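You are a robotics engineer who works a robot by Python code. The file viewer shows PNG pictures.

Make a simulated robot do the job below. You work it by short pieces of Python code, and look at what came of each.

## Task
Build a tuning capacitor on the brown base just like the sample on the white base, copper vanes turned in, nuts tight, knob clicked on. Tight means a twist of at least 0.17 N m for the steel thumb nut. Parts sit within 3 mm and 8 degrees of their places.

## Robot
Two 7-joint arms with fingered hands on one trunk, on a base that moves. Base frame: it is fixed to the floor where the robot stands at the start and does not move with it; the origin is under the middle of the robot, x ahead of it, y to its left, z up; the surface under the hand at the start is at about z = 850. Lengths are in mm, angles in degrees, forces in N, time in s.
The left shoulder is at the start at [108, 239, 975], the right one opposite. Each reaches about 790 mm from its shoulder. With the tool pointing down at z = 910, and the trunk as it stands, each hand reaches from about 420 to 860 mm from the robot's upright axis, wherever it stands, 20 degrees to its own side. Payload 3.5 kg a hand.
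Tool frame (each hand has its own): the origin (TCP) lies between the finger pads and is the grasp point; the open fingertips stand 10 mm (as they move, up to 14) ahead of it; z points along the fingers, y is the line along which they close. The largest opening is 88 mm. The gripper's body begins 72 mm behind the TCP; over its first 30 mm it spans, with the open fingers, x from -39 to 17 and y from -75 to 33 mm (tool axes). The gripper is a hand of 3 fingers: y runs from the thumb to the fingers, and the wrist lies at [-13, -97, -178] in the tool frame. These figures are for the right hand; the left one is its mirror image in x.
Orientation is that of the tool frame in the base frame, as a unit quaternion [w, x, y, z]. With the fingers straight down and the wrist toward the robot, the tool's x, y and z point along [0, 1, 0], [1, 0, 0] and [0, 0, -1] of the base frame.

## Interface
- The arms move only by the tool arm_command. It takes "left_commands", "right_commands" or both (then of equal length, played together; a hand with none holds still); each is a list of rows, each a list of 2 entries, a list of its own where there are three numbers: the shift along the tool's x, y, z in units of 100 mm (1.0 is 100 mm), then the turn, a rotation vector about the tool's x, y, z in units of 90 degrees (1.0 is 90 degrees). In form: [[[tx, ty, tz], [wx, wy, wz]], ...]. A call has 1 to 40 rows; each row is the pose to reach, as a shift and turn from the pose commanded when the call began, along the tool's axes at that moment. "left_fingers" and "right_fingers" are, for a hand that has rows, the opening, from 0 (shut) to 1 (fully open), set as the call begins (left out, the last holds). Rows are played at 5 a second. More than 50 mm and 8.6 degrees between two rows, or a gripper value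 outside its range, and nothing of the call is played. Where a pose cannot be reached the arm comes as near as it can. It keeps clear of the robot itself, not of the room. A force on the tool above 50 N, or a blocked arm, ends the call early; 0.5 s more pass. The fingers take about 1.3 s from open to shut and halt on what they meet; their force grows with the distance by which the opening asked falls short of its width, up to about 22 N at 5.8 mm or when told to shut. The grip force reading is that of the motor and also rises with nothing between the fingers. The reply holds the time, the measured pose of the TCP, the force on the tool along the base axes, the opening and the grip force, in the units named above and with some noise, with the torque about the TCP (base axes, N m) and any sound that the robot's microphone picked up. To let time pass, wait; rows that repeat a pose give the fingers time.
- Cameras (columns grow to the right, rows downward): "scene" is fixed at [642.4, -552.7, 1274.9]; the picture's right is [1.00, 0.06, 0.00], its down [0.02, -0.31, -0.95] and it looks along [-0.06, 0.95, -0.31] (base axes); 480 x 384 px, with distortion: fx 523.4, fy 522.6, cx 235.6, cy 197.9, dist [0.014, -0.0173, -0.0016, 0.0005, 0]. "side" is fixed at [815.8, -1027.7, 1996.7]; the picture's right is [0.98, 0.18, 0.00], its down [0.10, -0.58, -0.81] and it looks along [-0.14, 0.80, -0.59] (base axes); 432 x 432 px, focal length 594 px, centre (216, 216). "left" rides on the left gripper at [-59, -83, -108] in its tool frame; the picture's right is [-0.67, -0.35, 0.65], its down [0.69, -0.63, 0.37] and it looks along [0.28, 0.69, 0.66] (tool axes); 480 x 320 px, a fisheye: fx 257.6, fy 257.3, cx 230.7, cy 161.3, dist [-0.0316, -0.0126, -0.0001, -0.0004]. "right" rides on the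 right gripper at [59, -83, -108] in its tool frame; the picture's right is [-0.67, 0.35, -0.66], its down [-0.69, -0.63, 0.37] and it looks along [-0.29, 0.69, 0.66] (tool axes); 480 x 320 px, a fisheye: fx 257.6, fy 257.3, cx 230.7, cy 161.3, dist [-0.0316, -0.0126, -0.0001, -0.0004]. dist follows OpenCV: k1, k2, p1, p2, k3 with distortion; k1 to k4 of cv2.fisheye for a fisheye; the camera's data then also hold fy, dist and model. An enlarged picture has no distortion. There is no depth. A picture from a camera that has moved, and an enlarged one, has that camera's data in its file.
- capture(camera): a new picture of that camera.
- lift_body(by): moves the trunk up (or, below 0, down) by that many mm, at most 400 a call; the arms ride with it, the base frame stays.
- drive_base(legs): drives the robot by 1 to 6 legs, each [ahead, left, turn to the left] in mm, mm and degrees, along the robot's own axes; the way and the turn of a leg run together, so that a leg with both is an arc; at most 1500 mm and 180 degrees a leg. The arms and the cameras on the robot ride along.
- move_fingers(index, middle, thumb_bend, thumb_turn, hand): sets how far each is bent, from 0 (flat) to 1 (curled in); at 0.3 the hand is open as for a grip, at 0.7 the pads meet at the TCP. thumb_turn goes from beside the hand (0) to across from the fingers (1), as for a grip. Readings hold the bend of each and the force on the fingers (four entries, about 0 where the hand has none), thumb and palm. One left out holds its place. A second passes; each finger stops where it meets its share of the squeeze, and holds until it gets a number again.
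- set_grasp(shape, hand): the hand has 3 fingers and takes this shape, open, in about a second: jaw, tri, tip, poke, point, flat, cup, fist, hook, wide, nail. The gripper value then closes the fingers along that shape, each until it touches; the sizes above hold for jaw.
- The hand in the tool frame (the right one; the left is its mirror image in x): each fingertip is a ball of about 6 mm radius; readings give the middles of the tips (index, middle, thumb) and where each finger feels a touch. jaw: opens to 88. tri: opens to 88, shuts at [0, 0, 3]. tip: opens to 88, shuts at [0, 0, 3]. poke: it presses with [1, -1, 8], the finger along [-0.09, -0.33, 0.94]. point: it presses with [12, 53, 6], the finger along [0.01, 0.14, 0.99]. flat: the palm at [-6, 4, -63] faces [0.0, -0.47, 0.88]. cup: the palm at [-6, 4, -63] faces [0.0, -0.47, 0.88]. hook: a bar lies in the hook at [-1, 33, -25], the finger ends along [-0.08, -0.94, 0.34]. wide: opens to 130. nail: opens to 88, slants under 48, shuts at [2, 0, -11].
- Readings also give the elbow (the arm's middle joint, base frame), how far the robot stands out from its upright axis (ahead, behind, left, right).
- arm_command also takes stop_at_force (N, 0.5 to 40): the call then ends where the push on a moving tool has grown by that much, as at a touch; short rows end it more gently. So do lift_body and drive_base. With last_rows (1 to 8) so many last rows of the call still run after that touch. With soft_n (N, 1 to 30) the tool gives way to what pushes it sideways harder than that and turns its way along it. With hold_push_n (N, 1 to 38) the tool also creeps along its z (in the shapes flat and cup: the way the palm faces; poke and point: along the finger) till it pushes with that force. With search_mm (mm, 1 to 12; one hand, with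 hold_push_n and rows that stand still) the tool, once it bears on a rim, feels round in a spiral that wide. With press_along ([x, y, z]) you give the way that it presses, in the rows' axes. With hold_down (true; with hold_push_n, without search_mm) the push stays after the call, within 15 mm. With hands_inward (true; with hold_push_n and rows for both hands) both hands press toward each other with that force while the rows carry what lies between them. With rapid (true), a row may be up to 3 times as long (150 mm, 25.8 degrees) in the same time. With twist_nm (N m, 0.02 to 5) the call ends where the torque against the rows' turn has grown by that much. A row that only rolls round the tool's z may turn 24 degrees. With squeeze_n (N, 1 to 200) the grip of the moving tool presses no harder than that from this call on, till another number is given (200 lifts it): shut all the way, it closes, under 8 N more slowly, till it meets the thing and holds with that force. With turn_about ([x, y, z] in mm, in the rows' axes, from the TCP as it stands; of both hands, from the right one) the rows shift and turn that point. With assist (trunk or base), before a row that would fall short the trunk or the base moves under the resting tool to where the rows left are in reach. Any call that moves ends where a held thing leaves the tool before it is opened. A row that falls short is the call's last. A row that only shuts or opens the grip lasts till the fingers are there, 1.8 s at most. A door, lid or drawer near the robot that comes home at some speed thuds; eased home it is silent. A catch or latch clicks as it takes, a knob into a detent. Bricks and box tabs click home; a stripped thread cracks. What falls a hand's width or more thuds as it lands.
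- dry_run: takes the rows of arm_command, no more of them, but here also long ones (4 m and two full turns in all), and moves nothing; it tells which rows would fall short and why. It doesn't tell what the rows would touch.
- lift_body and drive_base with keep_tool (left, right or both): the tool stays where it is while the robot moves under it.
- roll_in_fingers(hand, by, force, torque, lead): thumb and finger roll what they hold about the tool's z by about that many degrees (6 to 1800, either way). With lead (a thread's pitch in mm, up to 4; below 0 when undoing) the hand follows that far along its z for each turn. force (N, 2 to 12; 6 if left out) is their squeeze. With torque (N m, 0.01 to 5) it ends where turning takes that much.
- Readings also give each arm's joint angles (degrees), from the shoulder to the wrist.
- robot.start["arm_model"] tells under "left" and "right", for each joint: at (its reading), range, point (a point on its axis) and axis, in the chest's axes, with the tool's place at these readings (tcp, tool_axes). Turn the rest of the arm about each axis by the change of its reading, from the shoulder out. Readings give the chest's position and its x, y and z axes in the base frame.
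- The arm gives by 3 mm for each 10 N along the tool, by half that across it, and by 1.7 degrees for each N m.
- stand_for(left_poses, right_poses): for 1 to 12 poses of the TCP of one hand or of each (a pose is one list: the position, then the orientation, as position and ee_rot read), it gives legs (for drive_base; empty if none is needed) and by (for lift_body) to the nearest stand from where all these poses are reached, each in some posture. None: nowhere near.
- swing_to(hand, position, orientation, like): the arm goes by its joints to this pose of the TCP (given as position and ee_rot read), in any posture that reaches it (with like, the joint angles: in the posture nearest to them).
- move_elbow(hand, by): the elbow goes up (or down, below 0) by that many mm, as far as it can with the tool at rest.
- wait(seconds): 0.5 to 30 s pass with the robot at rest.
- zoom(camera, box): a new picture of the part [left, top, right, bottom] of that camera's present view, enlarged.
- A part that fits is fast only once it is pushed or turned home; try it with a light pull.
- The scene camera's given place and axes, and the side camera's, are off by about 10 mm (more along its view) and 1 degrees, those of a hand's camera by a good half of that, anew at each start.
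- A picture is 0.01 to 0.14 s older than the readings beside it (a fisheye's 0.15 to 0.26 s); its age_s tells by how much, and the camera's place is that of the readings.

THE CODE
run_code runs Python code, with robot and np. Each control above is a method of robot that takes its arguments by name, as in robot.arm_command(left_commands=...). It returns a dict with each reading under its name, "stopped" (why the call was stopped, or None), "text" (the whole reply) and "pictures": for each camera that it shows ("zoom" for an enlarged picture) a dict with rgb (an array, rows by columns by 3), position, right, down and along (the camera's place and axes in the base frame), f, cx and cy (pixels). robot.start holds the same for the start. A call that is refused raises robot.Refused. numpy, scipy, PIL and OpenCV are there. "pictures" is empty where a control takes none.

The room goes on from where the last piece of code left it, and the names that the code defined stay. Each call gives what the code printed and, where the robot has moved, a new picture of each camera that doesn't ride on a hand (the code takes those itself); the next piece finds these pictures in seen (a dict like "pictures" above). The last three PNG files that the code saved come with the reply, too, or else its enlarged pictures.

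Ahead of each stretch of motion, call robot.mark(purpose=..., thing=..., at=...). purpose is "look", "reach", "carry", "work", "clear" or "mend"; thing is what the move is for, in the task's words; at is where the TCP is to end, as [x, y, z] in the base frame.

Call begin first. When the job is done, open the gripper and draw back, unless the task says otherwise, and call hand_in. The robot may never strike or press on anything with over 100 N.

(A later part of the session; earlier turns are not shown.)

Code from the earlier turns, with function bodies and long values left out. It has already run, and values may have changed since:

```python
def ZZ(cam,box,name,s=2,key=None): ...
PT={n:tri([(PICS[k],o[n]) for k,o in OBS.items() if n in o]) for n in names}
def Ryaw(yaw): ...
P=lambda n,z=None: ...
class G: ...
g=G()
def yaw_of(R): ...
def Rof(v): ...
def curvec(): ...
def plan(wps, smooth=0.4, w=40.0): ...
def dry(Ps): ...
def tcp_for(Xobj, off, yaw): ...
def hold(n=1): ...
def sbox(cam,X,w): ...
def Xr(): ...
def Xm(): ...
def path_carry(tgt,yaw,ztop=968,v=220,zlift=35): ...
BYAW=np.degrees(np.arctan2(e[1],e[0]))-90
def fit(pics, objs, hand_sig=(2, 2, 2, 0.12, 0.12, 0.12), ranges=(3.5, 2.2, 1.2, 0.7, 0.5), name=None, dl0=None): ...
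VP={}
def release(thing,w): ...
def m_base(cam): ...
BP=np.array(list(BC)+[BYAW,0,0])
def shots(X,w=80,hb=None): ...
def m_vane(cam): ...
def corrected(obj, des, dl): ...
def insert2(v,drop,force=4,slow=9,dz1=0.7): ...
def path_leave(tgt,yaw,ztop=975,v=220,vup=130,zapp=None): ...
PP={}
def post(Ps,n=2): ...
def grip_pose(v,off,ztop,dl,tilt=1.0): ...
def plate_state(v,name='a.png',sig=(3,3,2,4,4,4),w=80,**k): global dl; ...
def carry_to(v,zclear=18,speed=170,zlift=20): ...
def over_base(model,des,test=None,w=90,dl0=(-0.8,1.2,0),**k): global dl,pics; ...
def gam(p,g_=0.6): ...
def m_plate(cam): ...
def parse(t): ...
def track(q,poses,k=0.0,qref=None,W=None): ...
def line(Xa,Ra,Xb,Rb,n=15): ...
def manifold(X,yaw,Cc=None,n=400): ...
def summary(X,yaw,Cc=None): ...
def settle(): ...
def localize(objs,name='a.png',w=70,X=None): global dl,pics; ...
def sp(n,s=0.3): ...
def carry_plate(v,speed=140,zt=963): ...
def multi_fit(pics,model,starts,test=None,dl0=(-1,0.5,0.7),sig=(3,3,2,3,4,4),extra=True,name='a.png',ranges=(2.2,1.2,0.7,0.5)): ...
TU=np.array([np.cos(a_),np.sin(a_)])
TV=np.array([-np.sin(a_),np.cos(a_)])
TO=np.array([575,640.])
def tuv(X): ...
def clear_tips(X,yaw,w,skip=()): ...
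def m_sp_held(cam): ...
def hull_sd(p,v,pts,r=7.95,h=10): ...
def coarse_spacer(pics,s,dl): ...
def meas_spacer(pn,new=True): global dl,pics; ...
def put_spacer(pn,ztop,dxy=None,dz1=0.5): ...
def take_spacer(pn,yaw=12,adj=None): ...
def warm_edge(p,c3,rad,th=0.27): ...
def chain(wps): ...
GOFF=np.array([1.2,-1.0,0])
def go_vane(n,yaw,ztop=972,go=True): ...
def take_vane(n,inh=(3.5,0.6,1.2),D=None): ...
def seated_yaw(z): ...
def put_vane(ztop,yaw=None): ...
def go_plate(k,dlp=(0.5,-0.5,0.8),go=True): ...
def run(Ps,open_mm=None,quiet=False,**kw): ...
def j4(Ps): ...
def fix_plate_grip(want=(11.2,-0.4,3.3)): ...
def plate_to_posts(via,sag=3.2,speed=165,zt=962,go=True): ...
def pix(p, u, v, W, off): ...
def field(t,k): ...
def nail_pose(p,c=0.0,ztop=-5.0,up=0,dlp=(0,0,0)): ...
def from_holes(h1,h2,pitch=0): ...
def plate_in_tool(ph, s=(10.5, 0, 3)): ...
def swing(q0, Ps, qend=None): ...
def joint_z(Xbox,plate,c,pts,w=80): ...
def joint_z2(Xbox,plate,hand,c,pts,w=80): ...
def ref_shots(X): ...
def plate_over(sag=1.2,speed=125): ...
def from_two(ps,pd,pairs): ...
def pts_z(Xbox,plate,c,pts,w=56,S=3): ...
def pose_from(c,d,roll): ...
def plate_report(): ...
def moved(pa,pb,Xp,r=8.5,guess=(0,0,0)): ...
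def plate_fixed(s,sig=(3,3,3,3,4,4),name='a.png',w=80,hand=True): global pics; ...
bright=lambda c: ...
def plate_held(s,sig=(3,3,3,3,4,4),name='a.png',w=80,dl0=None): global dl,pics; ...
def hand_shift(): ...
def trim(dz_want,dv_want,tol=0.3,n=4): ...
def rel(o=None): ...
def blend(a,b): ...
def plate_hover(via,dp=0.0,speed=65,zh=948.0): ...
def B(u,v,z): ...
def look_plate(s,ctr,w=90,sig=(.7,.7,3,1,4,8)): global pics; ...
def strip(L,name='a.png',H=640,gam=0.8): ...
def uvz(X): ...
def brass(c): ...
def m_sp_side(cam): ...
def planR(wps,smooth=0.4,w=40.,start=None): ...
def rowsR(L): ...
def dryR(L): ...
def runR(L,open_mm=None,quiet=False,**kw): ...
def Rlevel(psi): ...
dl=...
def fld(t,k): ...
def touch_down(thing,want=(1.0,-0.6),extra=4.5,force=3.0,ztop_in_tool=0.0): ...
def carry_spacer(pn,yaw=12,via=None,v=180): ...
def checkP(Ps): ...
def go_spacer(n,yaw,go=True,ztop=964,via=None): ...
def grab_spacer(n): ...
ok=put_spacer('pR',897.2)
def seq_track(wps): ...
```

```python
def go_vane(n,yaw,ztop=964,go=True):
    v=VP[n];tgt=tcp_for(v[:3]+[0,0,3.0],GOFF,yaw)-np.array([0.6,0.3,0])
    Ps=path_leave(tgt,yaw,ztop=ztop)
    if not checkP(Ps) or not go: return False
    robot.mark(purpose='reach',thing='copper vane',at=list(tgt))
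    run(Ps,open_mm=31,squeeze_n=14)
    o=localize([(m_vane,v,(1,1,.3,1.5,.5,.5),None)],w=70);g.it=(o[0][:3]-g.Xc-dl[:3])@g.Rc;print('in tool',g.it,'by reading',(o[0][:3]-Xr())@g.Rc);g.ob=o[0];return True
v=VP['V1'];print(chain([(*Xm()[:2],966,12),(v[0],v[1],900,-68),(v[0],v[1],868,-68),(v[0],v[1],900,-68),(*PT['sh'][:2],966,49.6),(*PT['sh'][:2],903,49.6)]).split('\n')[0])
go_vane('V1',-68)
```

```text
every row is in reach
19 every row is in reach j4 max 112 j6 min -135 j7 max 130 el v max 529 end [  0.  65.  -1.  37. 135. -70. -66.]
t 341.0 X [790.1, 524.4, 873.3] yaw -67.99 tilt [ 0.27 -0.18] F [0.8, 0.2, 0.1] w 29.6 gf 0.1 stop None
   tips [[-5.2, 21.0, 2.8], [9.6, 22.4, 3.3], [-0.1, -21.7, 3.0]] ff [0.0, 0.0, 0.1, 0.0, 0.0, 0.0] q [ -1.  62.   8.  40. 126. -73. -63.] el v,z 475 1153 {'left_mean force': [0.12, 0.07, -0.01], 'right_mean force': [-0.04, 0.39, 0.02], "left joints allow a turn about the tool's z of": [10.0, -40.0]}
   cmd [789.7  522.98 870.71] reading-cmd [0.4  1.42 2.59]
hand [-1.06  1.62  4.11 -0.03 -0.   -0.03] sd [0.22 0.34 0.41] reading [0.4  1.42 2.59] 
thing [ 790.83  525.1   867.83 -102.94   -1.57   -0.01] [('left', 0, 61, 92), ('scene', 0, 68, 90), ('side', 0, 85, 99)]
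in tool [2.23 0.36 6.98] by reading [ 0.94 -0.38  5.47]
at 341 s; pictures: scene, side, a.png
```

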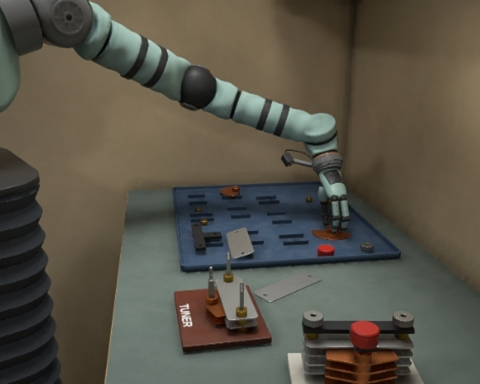

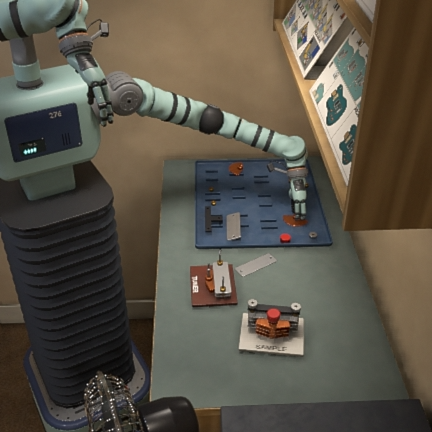

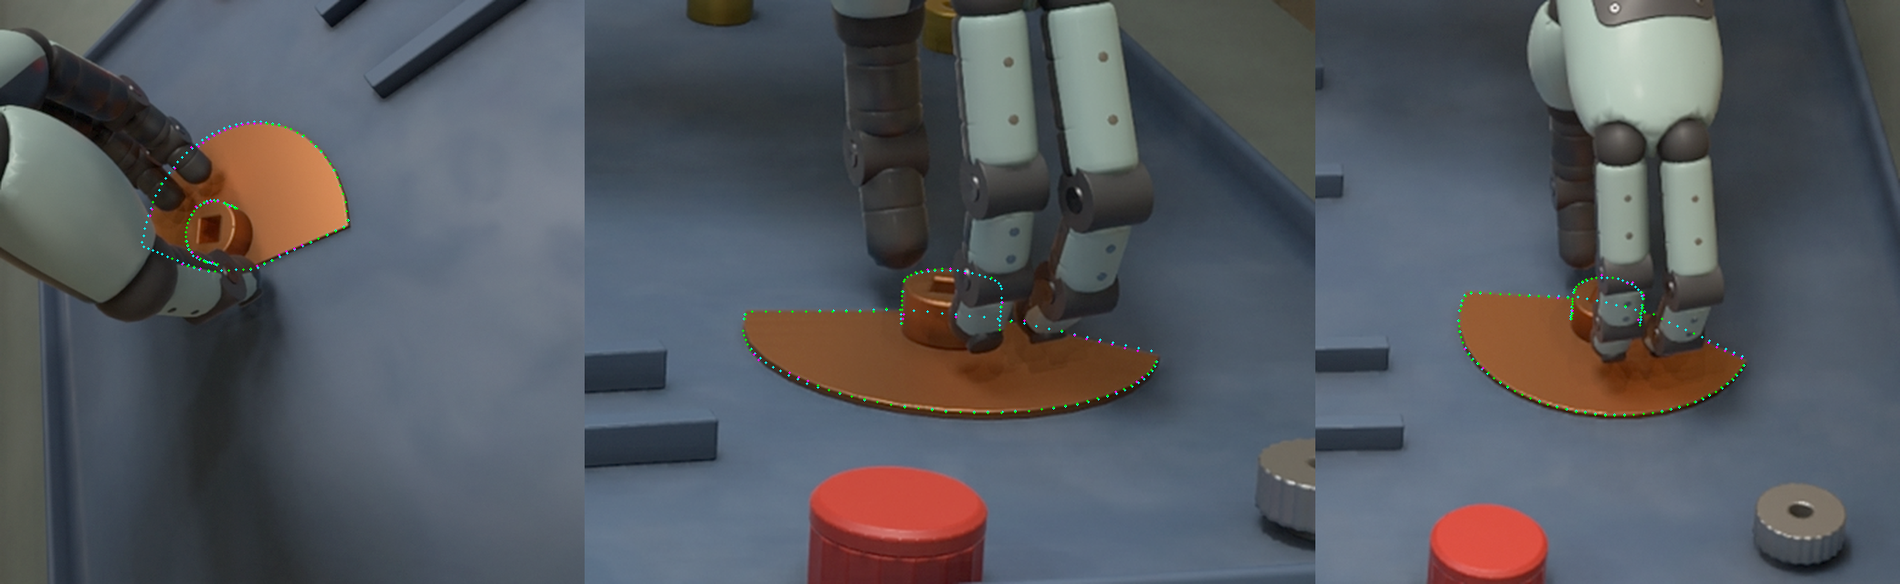

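```python
g.it=np.array([1.6,0.0,6.0])
r=touch_down('copper vane',want=(1.2,-0.5));g.Xc[2]-=2.0
r=run(hold(2),open_mm=0,squeeze_n=14)
def vane_path(D=None,inh=(3.0,0.6,0.3),v=170,w=40.):
    D=D if D is not None else (BYAW-g.ob[3]+180)%360-180
    yaw=yaw_of(g.Rc)+D;g.des=np.array([*PT['sh'][:2],954.5,BYAW,0,0])
    tgt=tcp_for(g.des[:3],inh,yaw)-g.hb
    return path_carry(tgt,yaw,ztop=970,v=v)
Ps=vane_path();print(checkP(Ps));print(dry(Ps));T=track(g.r['left_joint angles'],[(v[:3],Rof(v)) for v in Ps]);print(np.round([q for q,_ in T][::2]))
```

```text
t 342.8 X [791.1, 524.6, 868.2] yaw -67.99 tilt [ 0.29 -0.29] F [0.3, -0.3, 1.0] w 29.4 gf 0.1 stop stopped in row 6 (left hand): the force on the tool changed by as much as was asked; the commanded pose now lies on the row's line, as far along as the tool got
   tips [[-5.2, 21.0, 2.8], [9.6, 22.4, 3.3], [-0.1, -21.7, 3.0]] ff [0.7, 0.2, 0.0, 0.1, 0.1, 0.0] q [  0.  61.   8.  38. 126. -73. -64.] el v,z 467 1148 {'left_touch': [[-8.2, 21.4, 9.8], None, None], "left joints allow a turn about the tool's z of": [10.0, -40.0], 'stopped in row 6 (left hand)': "the force on the tool changed by as much as was asked; the commanded pose now lies on the row's line, as far along as the tool got"}
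   cmd [791.1 524.6 868.2] reading-cmd [0.85 1.93 7.99]
t 344.1 X [791.0, 524.8, 867.8] yaw -67.99 tilt [ 0.27 -0.18] F [-1.1, -0.3, 1.3] w 14.3 gf 14.2 stop None
   tips [[-5.4, 10.3, 2.8], [9.0, 9.0, 3.1], [-0.7, -16.6, 1.9]] ff [5.4, 2.5, 0.1, 0.2, 6.8, 0.0] q [  0.  61.   8.  38. 126. -73. -64.] el v,z 465 1149 {'left_mean force': [0.34, -0.22, 1.19], 'left_touch': [[-5.5, 6.8, 3.4], [5.9, 6.0, 4.2], [-0.1, -11.8, 1.5]], 'right_mean force': [0.09, -0.18, -0.01], "left joints allow a turn about the tool's z of": [10.0, -40.0]}
   cmd [790.25 522.67 866.2 ] reading-cmd [0.75 2.13 1.6 ]
22 every row is in reach j4 max 120 j6 min -178 j7 max 227 el v max 547 end [  48.   48.  -58.   98.  124. -167.  227.]
True
every row is in reach
left fingertips at the last pose, as now bent (base frame): [[586.0, 169.0, 950.0], [575.0, 178.0, 950.0], [565.0, 153.0, 951.0]]
[[   1.   62.    8.   37.  126.  -74.  -64.]
 [  -9.   65.    9.   53.  126.  -67.  -53.]
 [ -23.   73.    5.   79.  110.  -41.  -22.]
 [ -27.   88.   -6.   98.   65.  -28.   45.]
 [ -21.   79.   -2.  112.   53.  -60.   82.]
 [  -5.   71.  -11.  119.   57.  -93.  110.]
 [   9.   59.  -19.  119.   66. -127.  139.]
 [  20.   45.  -24.  113.   96. -172.  187.]
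 [  45.   52.  -55.  104.  124. -169.  223.]
 [  48.   48.  -59.   99.  124. -166.  227.]
 [  48.   48.  -58.   98.  124. -167.  227.]]
at 344 s; pictures: scene, side
```

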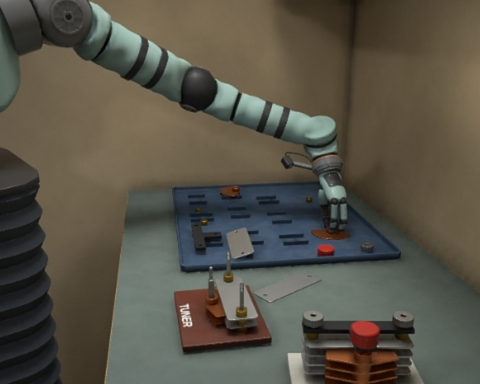

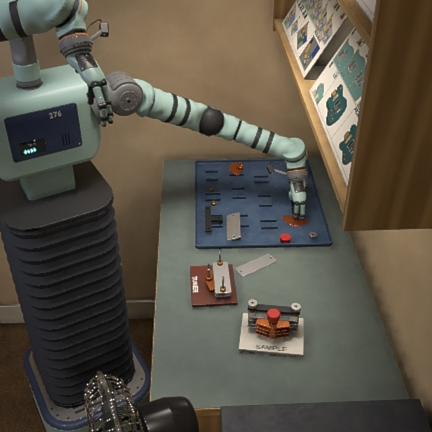

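```python
robot.mark(purpose='carry',thing='copper vane',at=list(Ps[-1][:3]))
r=run(Ps)
if not r['stopped']:
    g.ob=over_base(m_vane,g.des,dl0=g.hb);print('in tool',(g.ob[:3]-g.Xc-dl[:3])@g.Rc,'des-ob',g.des-g.ob);print(seated_yaw(890.3))
```

```text
t 349.1 X [573.9, 164.3, 953.0] yaw 49.03 tilt [ 0.47 -0.05] F [0.4, 0.1, -0.1] w 10.4 gf 13.5 stop None
   tips [[-4.4, 9.5, 4.2], [9.7, 8.8, 4.4], [-0.7, -15.4, 2.8]] ff [8.9, 5.4, 0.0, 0.1, 12.9, 0.0] q [  24.   -6.    6.   98.   25. -164.  153.] el v,z 229 1023 {'left_mean force': [-0.4, 0.02, -0.29], 'left_touch': [[-4.0, 6.5, 3.5], [6.8, 7.3, 4.3], [-1.4, -11.2, 2.3]], 'right_mean force': [-0.49, -0.04, 0.4], "left joints allow a turn about the tool's z of": [360.0, -10.0]}
   cmd [576.44 163.78 954.3 ] reading-cmd [-2.54  0.52 -1.3 ]
thing [572.98 165.23 955.78  10.15   4.25   5.38] sd [0.08 0.23 0.16 0.24 0.19 0.32] 
base [ 0.03 -0.   -0.01 -0.02  0.   -0.  ] hand [-2.64  1.79  2.41] [('left', 0, 37, 55), ('left', 1, 95, 128), ('scene', 0, 42, 60), ('scene', 1, 79, 90), ('side', 0, 43, 68), ('side', 1, 102, 107)]
in tool [ 0.39 -0.8   0.94] des-ob [ 0.39  1.97 -1.28  3.87 -4.25 -5.38]
seated [573.7  167.43 890.52  12.94  -0.06  -0.15] 0.2536680936315531 [('left', 0, 54, 75), ('left', 1, 101, 125), ('scene', 0, 29, 36), ('scene', 1, 79, 90), ('side', 0, 48, 74), ('side', 1, 99, 108)]
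12.936482868558585
at 349 s; pictures: scene, side, a.png
```

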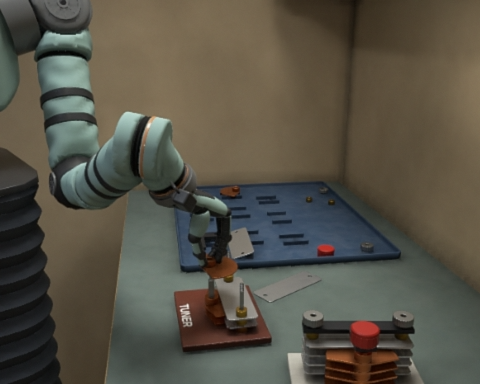

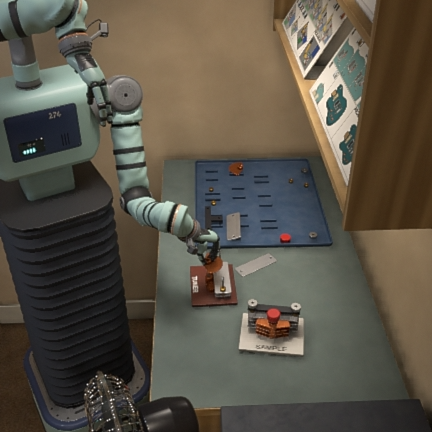

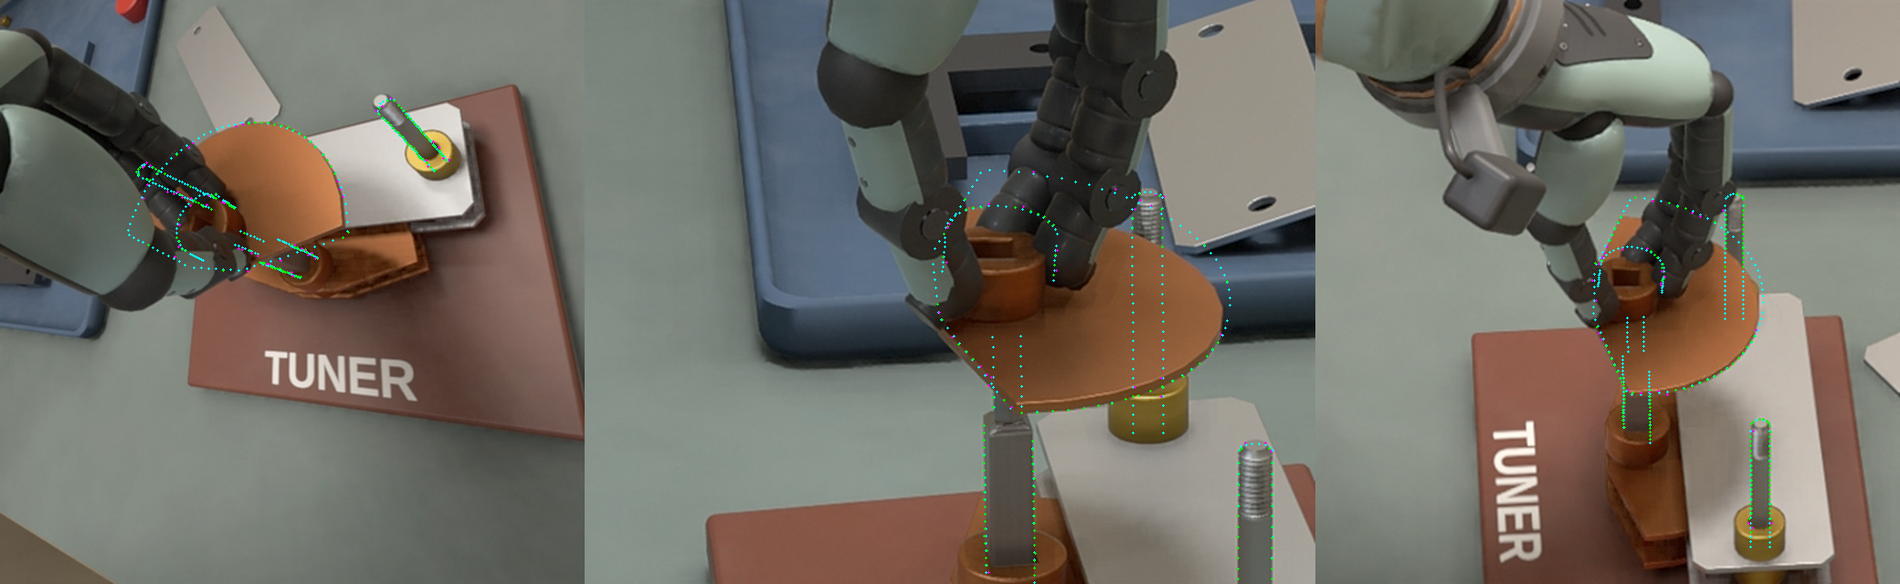

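```python
s=np.array([571.0,165.2,951.5,12,0,0])
g.ob=over_base(m_vane,s,dl0=[-2.6,1.5,0]);print('in tool',(g.ob[:3]-g.Xc-dl[:3])@g.Rc,'des-ob',g.des-g.ob);print(seated_yaw(890.3))
```

```text
thing [571.31 164.87 952.44  14.34  -1.08   3.37] sd [0.07 0.2  0.15 0.27 0.12 0.2 ] 
base [ 0.01  0.02 -0.   -0.02  0.   -0.  ] hand [-3.58  0.92  0.18] [('left', 0, 63, 74), ('left', 1, 89, 126), ('scene', 0, 64, 76), ('scene', 1, 80, 92), ('side', 0, 62, 81), ('side', 1, 100, 111)]
in tool [ 1.29 -0.88  2.05] des-ob [ 2.06  2.32  2.06 -0.32  1.08 -3.37]
seated [573.76 167.23 890.28  14.48   0.02   0.02] 0.21995249829187258 [('left', 0, 51, 70), ('left', 1, 96, 127), ('scene', 0, 33, 48), ('scene', 1, 80, 91), ('side', 0, 54, 76), ('side', 1, 100, 111)]
14.481187999579433
at 349 s; pictures: a.png
```

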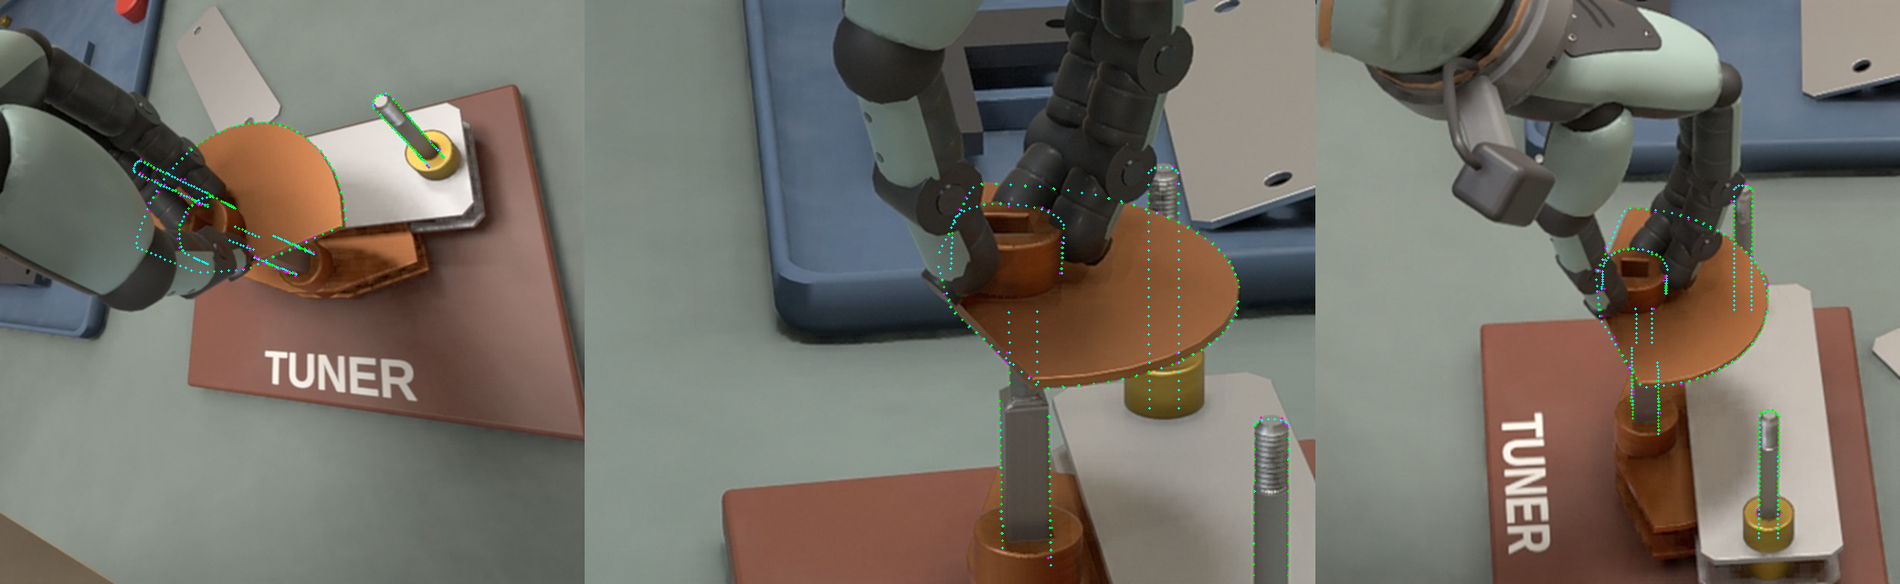

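```python
d=g.des.copy();d[2]=g.ob[2];d[4]=-0.6;d[3]=14.4;d[5]=0.4
v=corrected(g.ob,d,dl);drop=g.ob[2]-902.3-0.6;print(v,drop)
print(dry(plan([(v[0],v[1],v[2]-0.7,v[3],10,v[4:6]),(v[0],v[1],v[2]-drop,None,25)],smooth=0.2,w=15)).split('\n')[0])
robot.mark(purpose='carry',thing='copper vane',at=[v[0],v[1],v[2]-drop])
r=insert2(v,drop,dz1=0.3)
strip([ZZ('scene',sbox('scene',P('sh',912),80),None),ZZ('side',sbox('side',P('sh',912),60),None)])
```

```text
[578.4  166.09 954.38  49.07   0.49  -2.97] 49.53529827228024
every row is in reach
t 351.6 X [577.4, 165.8, 929.0] yaw 49.03 tilt [ 0.81 -2.75] F [-1.7, -1.3, -1.6] w 10.4 gf 14.1 stop stopped in row 10 (left hand): the force on the tool changed by as much as was asked; the commanded pose now lies on the row's line, as far along as the tool got
   tips [[-4.9, 8.4, 3.1], [9.9, 9.8, 4.0], [-0.1, -15.2, 1.1]] ff [8.3, 4.9, 0.0, 0.0, 13.8, 0.1] q [  21.   -2.    0.   96.   24. -158.  155.] el v,z 246 1015 {'left_touch': [[-4.6, 5.9, 2.7], [7.6, 6.9, 4.2], [0.4, -11.1, 2.5]], "left joints allow a turn about the tool's z of": [360.0, -20.0], 'stopped in row 10 (left hand)': "the force on the tool changed by as much as was asked; the commanded pose now lies on the row's line, as far along as the tool got"}
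   cmd [578.4  166.09 929.  ] wanted z 904.8407341421623
at 352 s; pictures: scene, side, a.png
```

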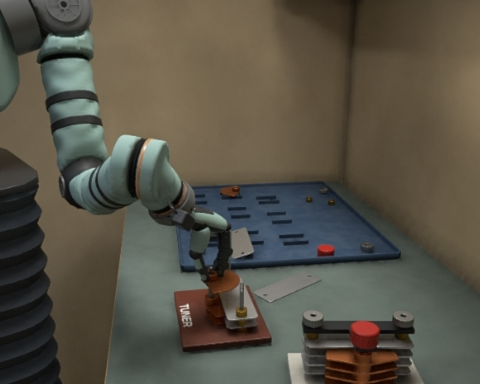

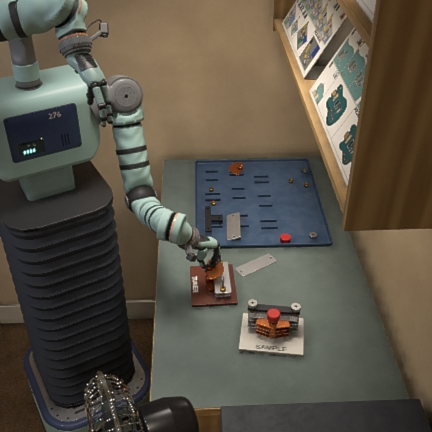

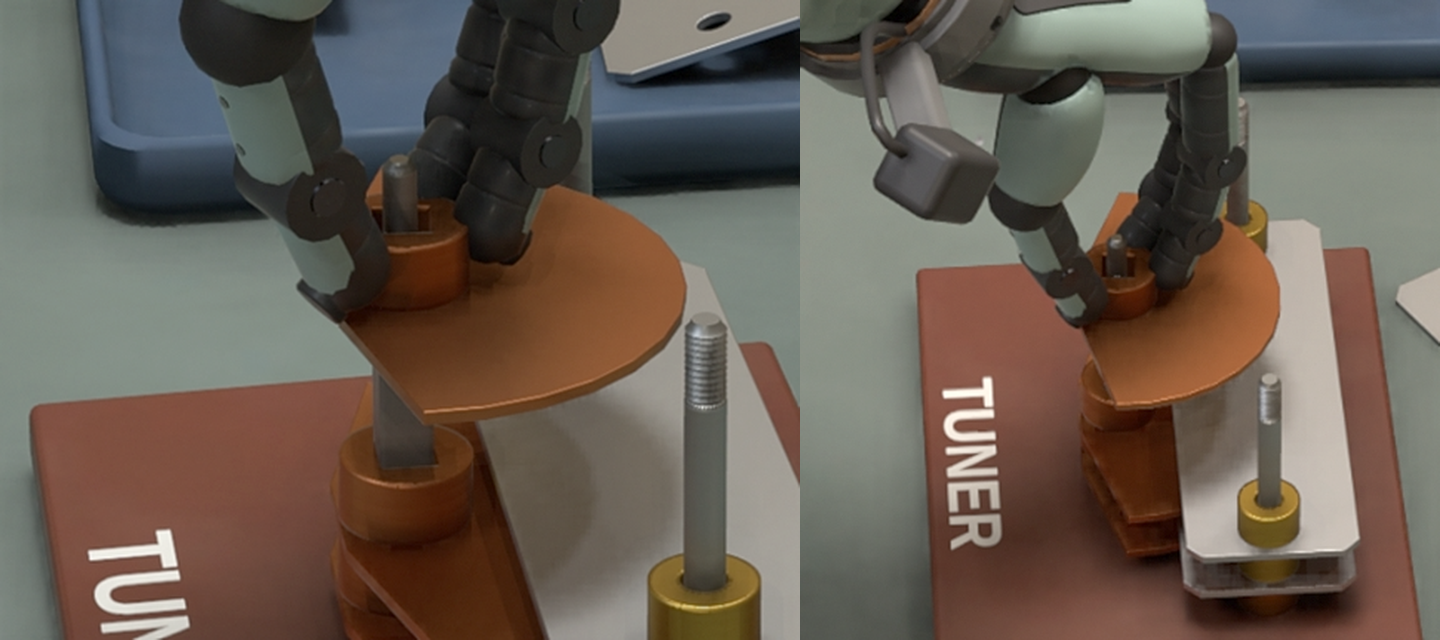

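```python
s=np.array([*PT['sh'][:2],928.8,14.4,0,0])
g.ob=over_base(m_vane,s,dl0=[-2.6,1,0]);print('in tool',(g.ob[:3]-g.Xc-dl[:3])@g.Rc,'des-ob',s-g.ob);settle();print(g.r['left_mean force'] if 'left_mean force' in g.r else g.r['left_force'])
```

```text
thing [573.48 167.5  929.34   9.85  -2.41   0.55] sd [0.07 0.19 0.14 0.21 0.12 0.24] 
base [ 0.02  0.04  0.03 -0.01  0.    0.  ] hand [-2.88  1.09  1.9 ] [('left', 0, 57, 72), ('left', 1, 99, 130), ('scene', 0, 65, 82), ('scene', 1, 94, 102), ('side', 0, 67, 87), ('side', 1, 95, 120)]
in tool [ 1.8  -1.15  1.46] des-ob [-0.11 -0.3  -0.54  4.55  2.41 -0.55]
[-1.08, -2.07, -0.99]
at 352 s; pictures: scene, side, a.png
```

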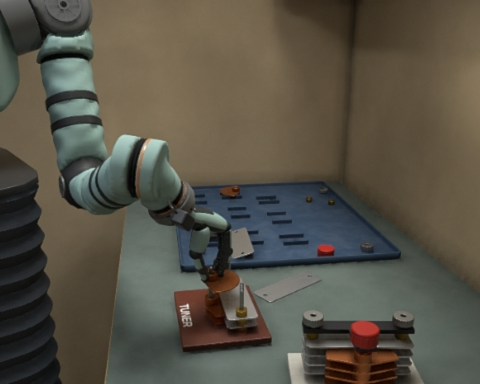

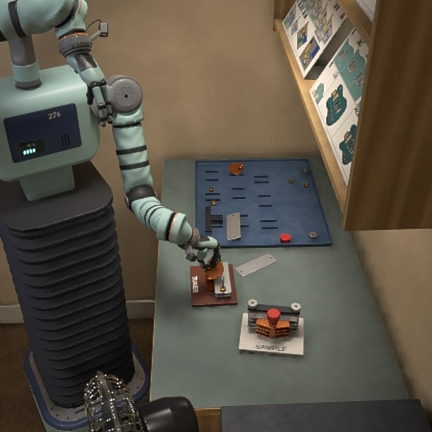

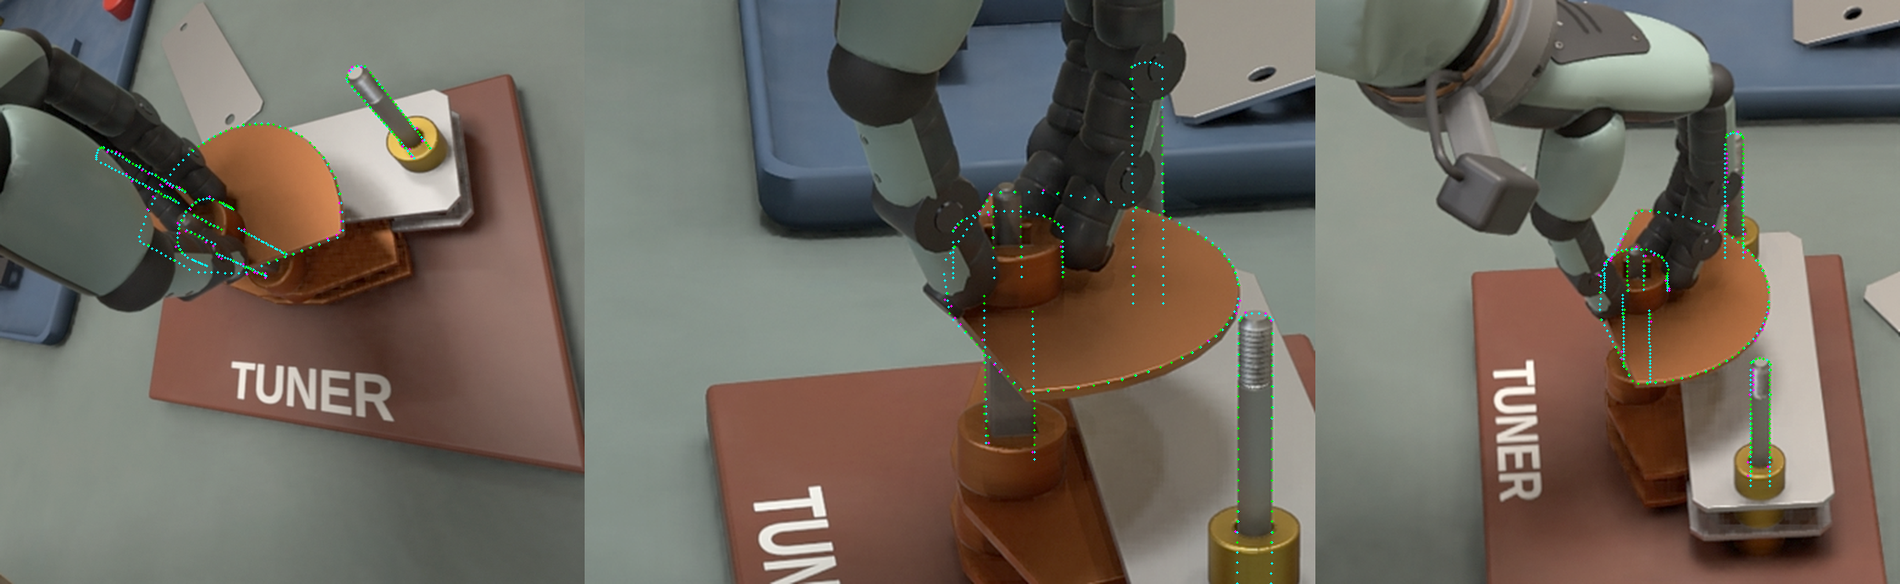

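```python
c=curvec();v=c.copy();v[:2]+=[-0.6,-1.1];v[4]+=0.8;v[3]+=1.0
drop=928.6-902.3-0.3
robot.mark(purpose='carry',thing='copper vane',at=[v[0],v[1],v[2]-drop])
r=insert2(v,drop,force=5,slow=4,dz1=0.5)
strip([ZZ('scene',sbox('scene',P('sh',905),80),None),ZZ('side',sbox('side',P('sh',905),60),None)])
```

```text
t 354.0 X [576.5, 166.1, 903.2] yaw 49.91 tilt [ 1.65 -3.16] F [-0.3, -0.3, -0.7] w 10.0 gf 14.3 stop None
   tips [[-4.5, 9.2, 4.2], [9.9, 9.8, 4.0], [-1.2, -14.7, 1.9]] ff [7.8, 5.0, 0.1, 0.0, 12.0, 0.0] q [  20.   -1.   -1.   91.   20. -151.  154.] el v,z 251 1014 {'left_touch': [[-4.4, 7.6, 3.3], [7.5, 7.6, 5.0], [0.3, -11.6, 1.6]], "left joints allow a turn about the tool's z of": [360.0, -20.0]}
   cmd [577.8  164.99 903.  ] wanted z 902.9999999999998
at 354 s; pictures: scene, side, a.png
```

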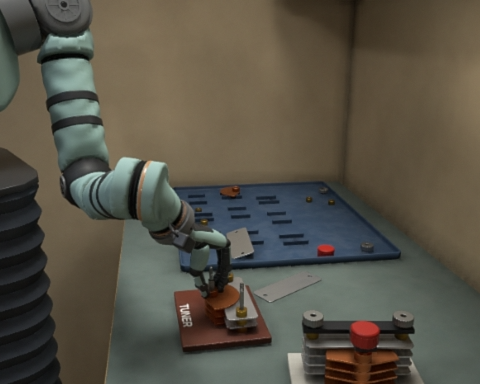

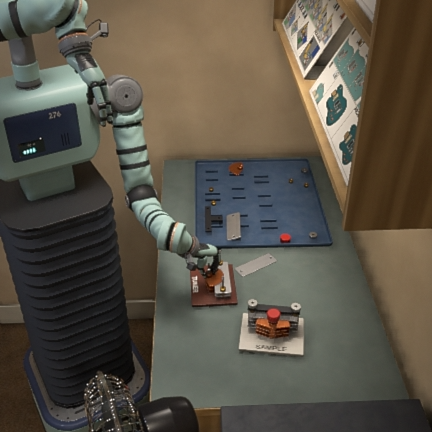

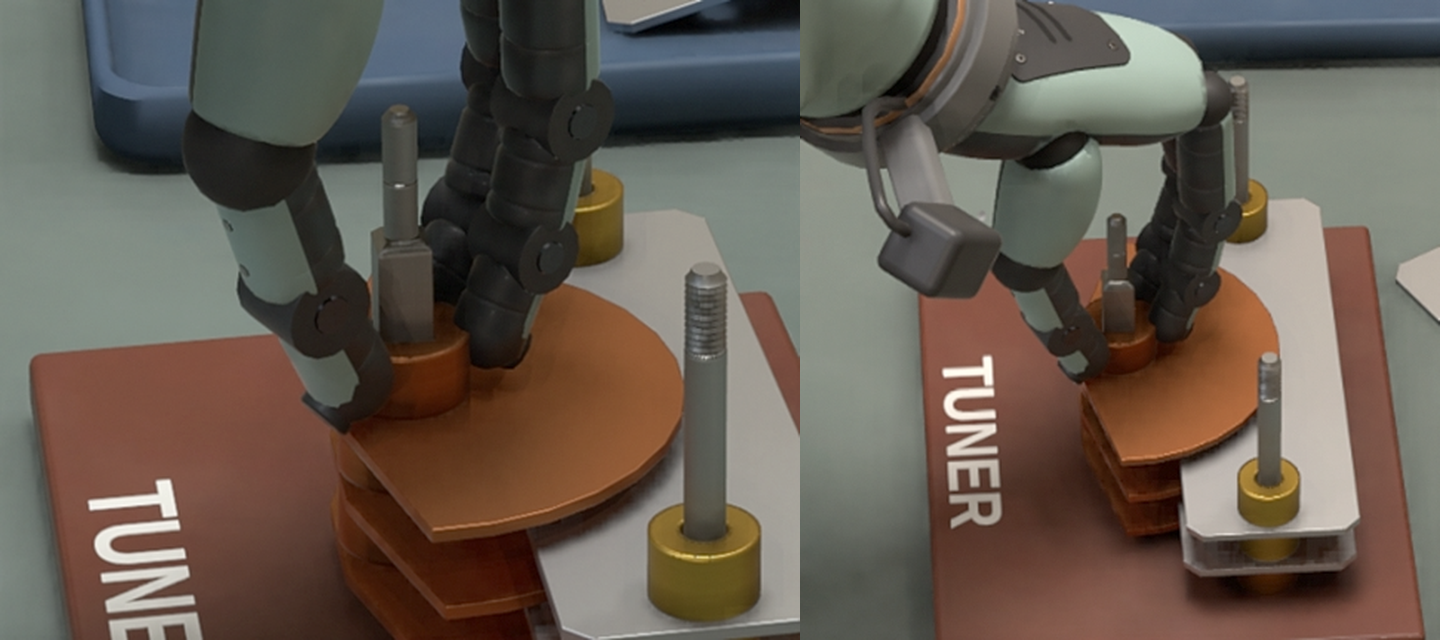

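```python
release('copper vane',31)
pics=shots(P('sh',900),w=90)
o,_,sd=fit(pics[1:],[(m_vane,[*PT['sh'][:2],902.3,BYAW,0,0],(.4,.4,1,4,1.5,1.5),None),(m_base,BP,(.3,.3,.1,.3,.01,.01),None)],ranges=(1.5,.8,.5));print(o[0],o[1]-BP,g.fitinfo)
PP[4]=plate_fixed(PP[4],name='a.png',w=80)
PP[1]=plate_fixed(np.array([698,272,852.6,-45,0,0]),sig=(4,4,.2,5,.2,.2),name='b.png',w=100)
print(tuv(PP[4]),TU,TV,TO)
```

```text
[573.63 167.38 902.71  11.41   0.01   1.85] [-0.02  0.16  0.01 -0.02  0.    0.  ] [('scene', 0, 66, 89), ('scene', 1, 91, 106), ('side', 0, 68, 88), ('side', 1, 126, 139)]
plate [600.02 440.22 864.75   9.65   3.76 -17.37] [('scene', 0, 103, 108), ('side', 0, 133, 138)] in tool (readings) [158.63 223.15  46.16] axes [[0.762, 0.648, -0.0], [0.163, -0.192, -0.968]]
plate [702.25 275.44 852.59 -39.38  -0.13   0.09] [('scene', 0, 14, 22), ('side', 0, 14, 21)] in tool (readings) [-25.11 161.5   59.9 ] axes [[0.009, 0.999, 0.053], [-0.025, 0.053, -0.998]]
[ -16.36 -200.68] [0.98 0.2 ] [-0.2   0.98] [575. 640.]
at 355 s; pictures: scene, side, a.png, b.png
```

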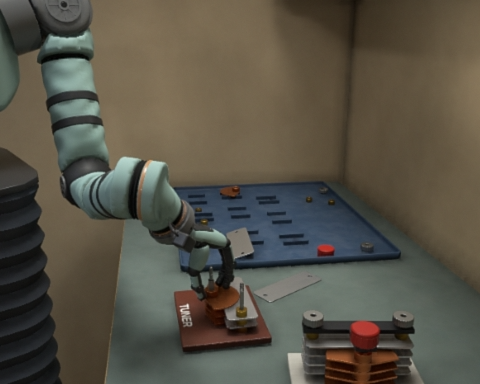

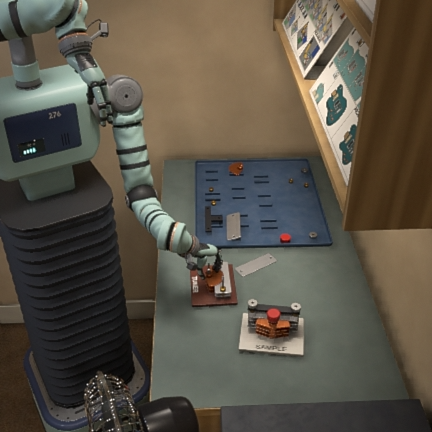

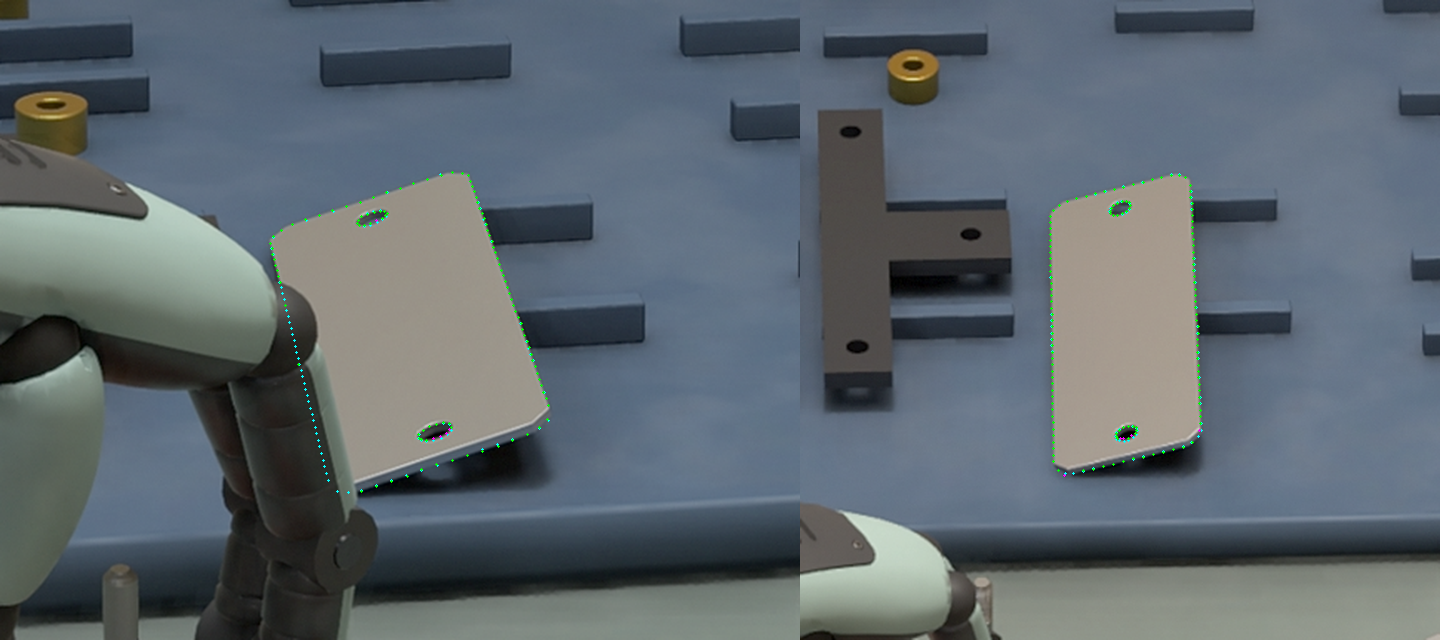

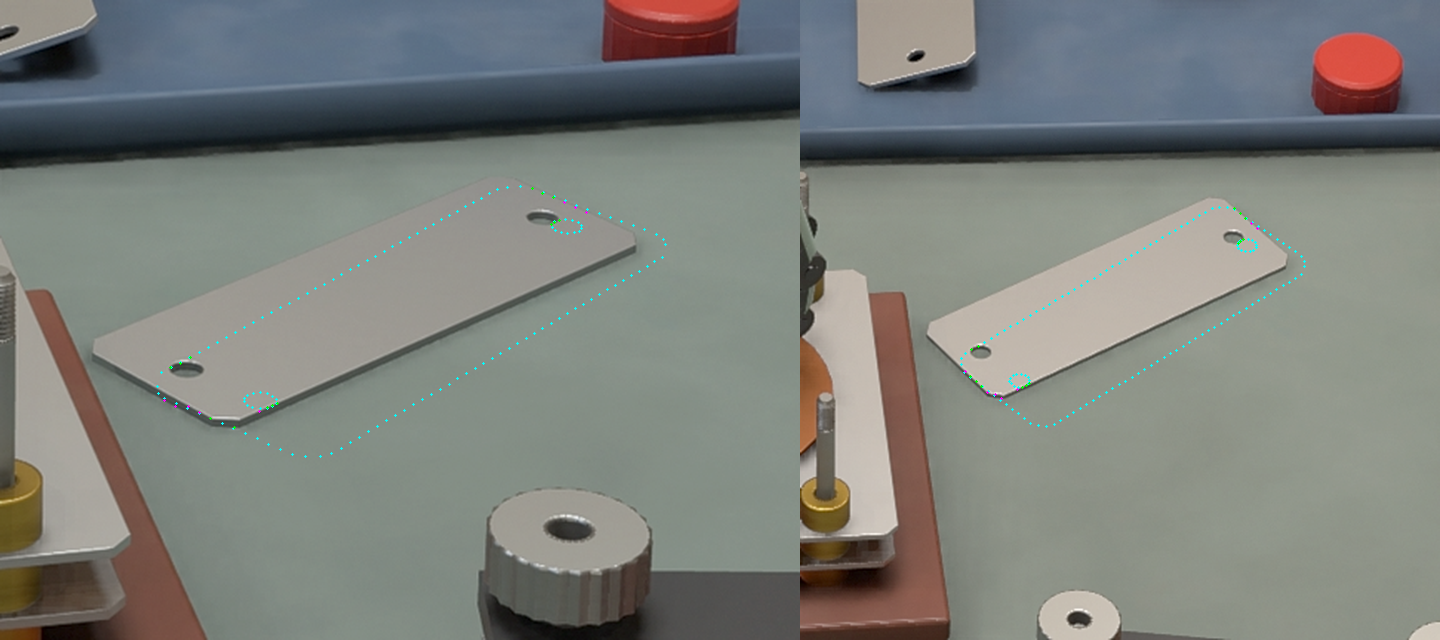

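```python
PP[1]=plate_fixed(np.array([692,284,852.6,-46,0,0]),sig=(4,4,.2,5,.2,.2),name='b.png',w=100)
def TW(u,v,z): return np.array([*(TO+u*TU+v*TV),z])
TYAW=np.degrees(np.arctan2(TU[1],TU[0]));print(TYAW)
th=TW(-2,-188,869.5+6+5)   # thumb ball centre, 5 mm over the plate's high side
tg=th-Ryaw(TYAW)@np.array([0,-50,1.])-[0.3,0.8,1.0]
X=Xm();robot.mark(purpose='mend',thing='stator plate',at=list(tg))
run(plan([(X[0],X[1],958,None,130,(0,0))],smooth=0.3),quiet=True)
Ps=post(plan([(X[0]+15,X[1]+90,960,32,200),(tg[0],tg[1]-5,tg[2]+22,TYAW,200),(*tg,TYAW,70)]),1)
assert checkP(Ps)
r=run(Ps,open_mm=88)
strip([ZZ('scene',sbox('scene',th-[0,0,5],50),None),ZZ('side',sbox('side',th-[0,0,5],44),None)])
```

```text
plate [692.25 283.11 852.5  -46.37  -0.19  -0.  ] [('scene', 0, 136, 140), ('side', 0, 90, 140)] in tool (readings) [-12.52 160.98  59.64] axes [[-0.113, 0.992, 0.055], [-0.023, 0.053, -0.998]]
11.8
13 every row is in reach j4 max 122 j6 min -164 j7 max 152 el v max 575 end [-30.  53.   6. 112.  37. -80. 102.]
t 359.3 X [659.7, 464.9, 882.7] yaw 11.61 tilt [ 0.25 -0.06] F [0.3, 1.1, 1.0] w 82.3 gf 0.1 stop None
   tips [[-5.1, 48.6, 2.0], [8.5, 50.0, 3.2], [-0.1, -50.7, 1.8]] ff [0.1, 0.0, 0.0, 0.0, 0.0, 0.0] q [-29.  45.  12. 113.  36. -83.  93.] el v,z 567 1104 {"left joints allow a turn about the tool's z of": [60.0, -150.0]}
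   cmd [660.13 464.99 880.5 ] reading-cmd [-0.43 -0.09  2.2 ]
at 359 s; pictures: scene, side, b.png, a.png
```

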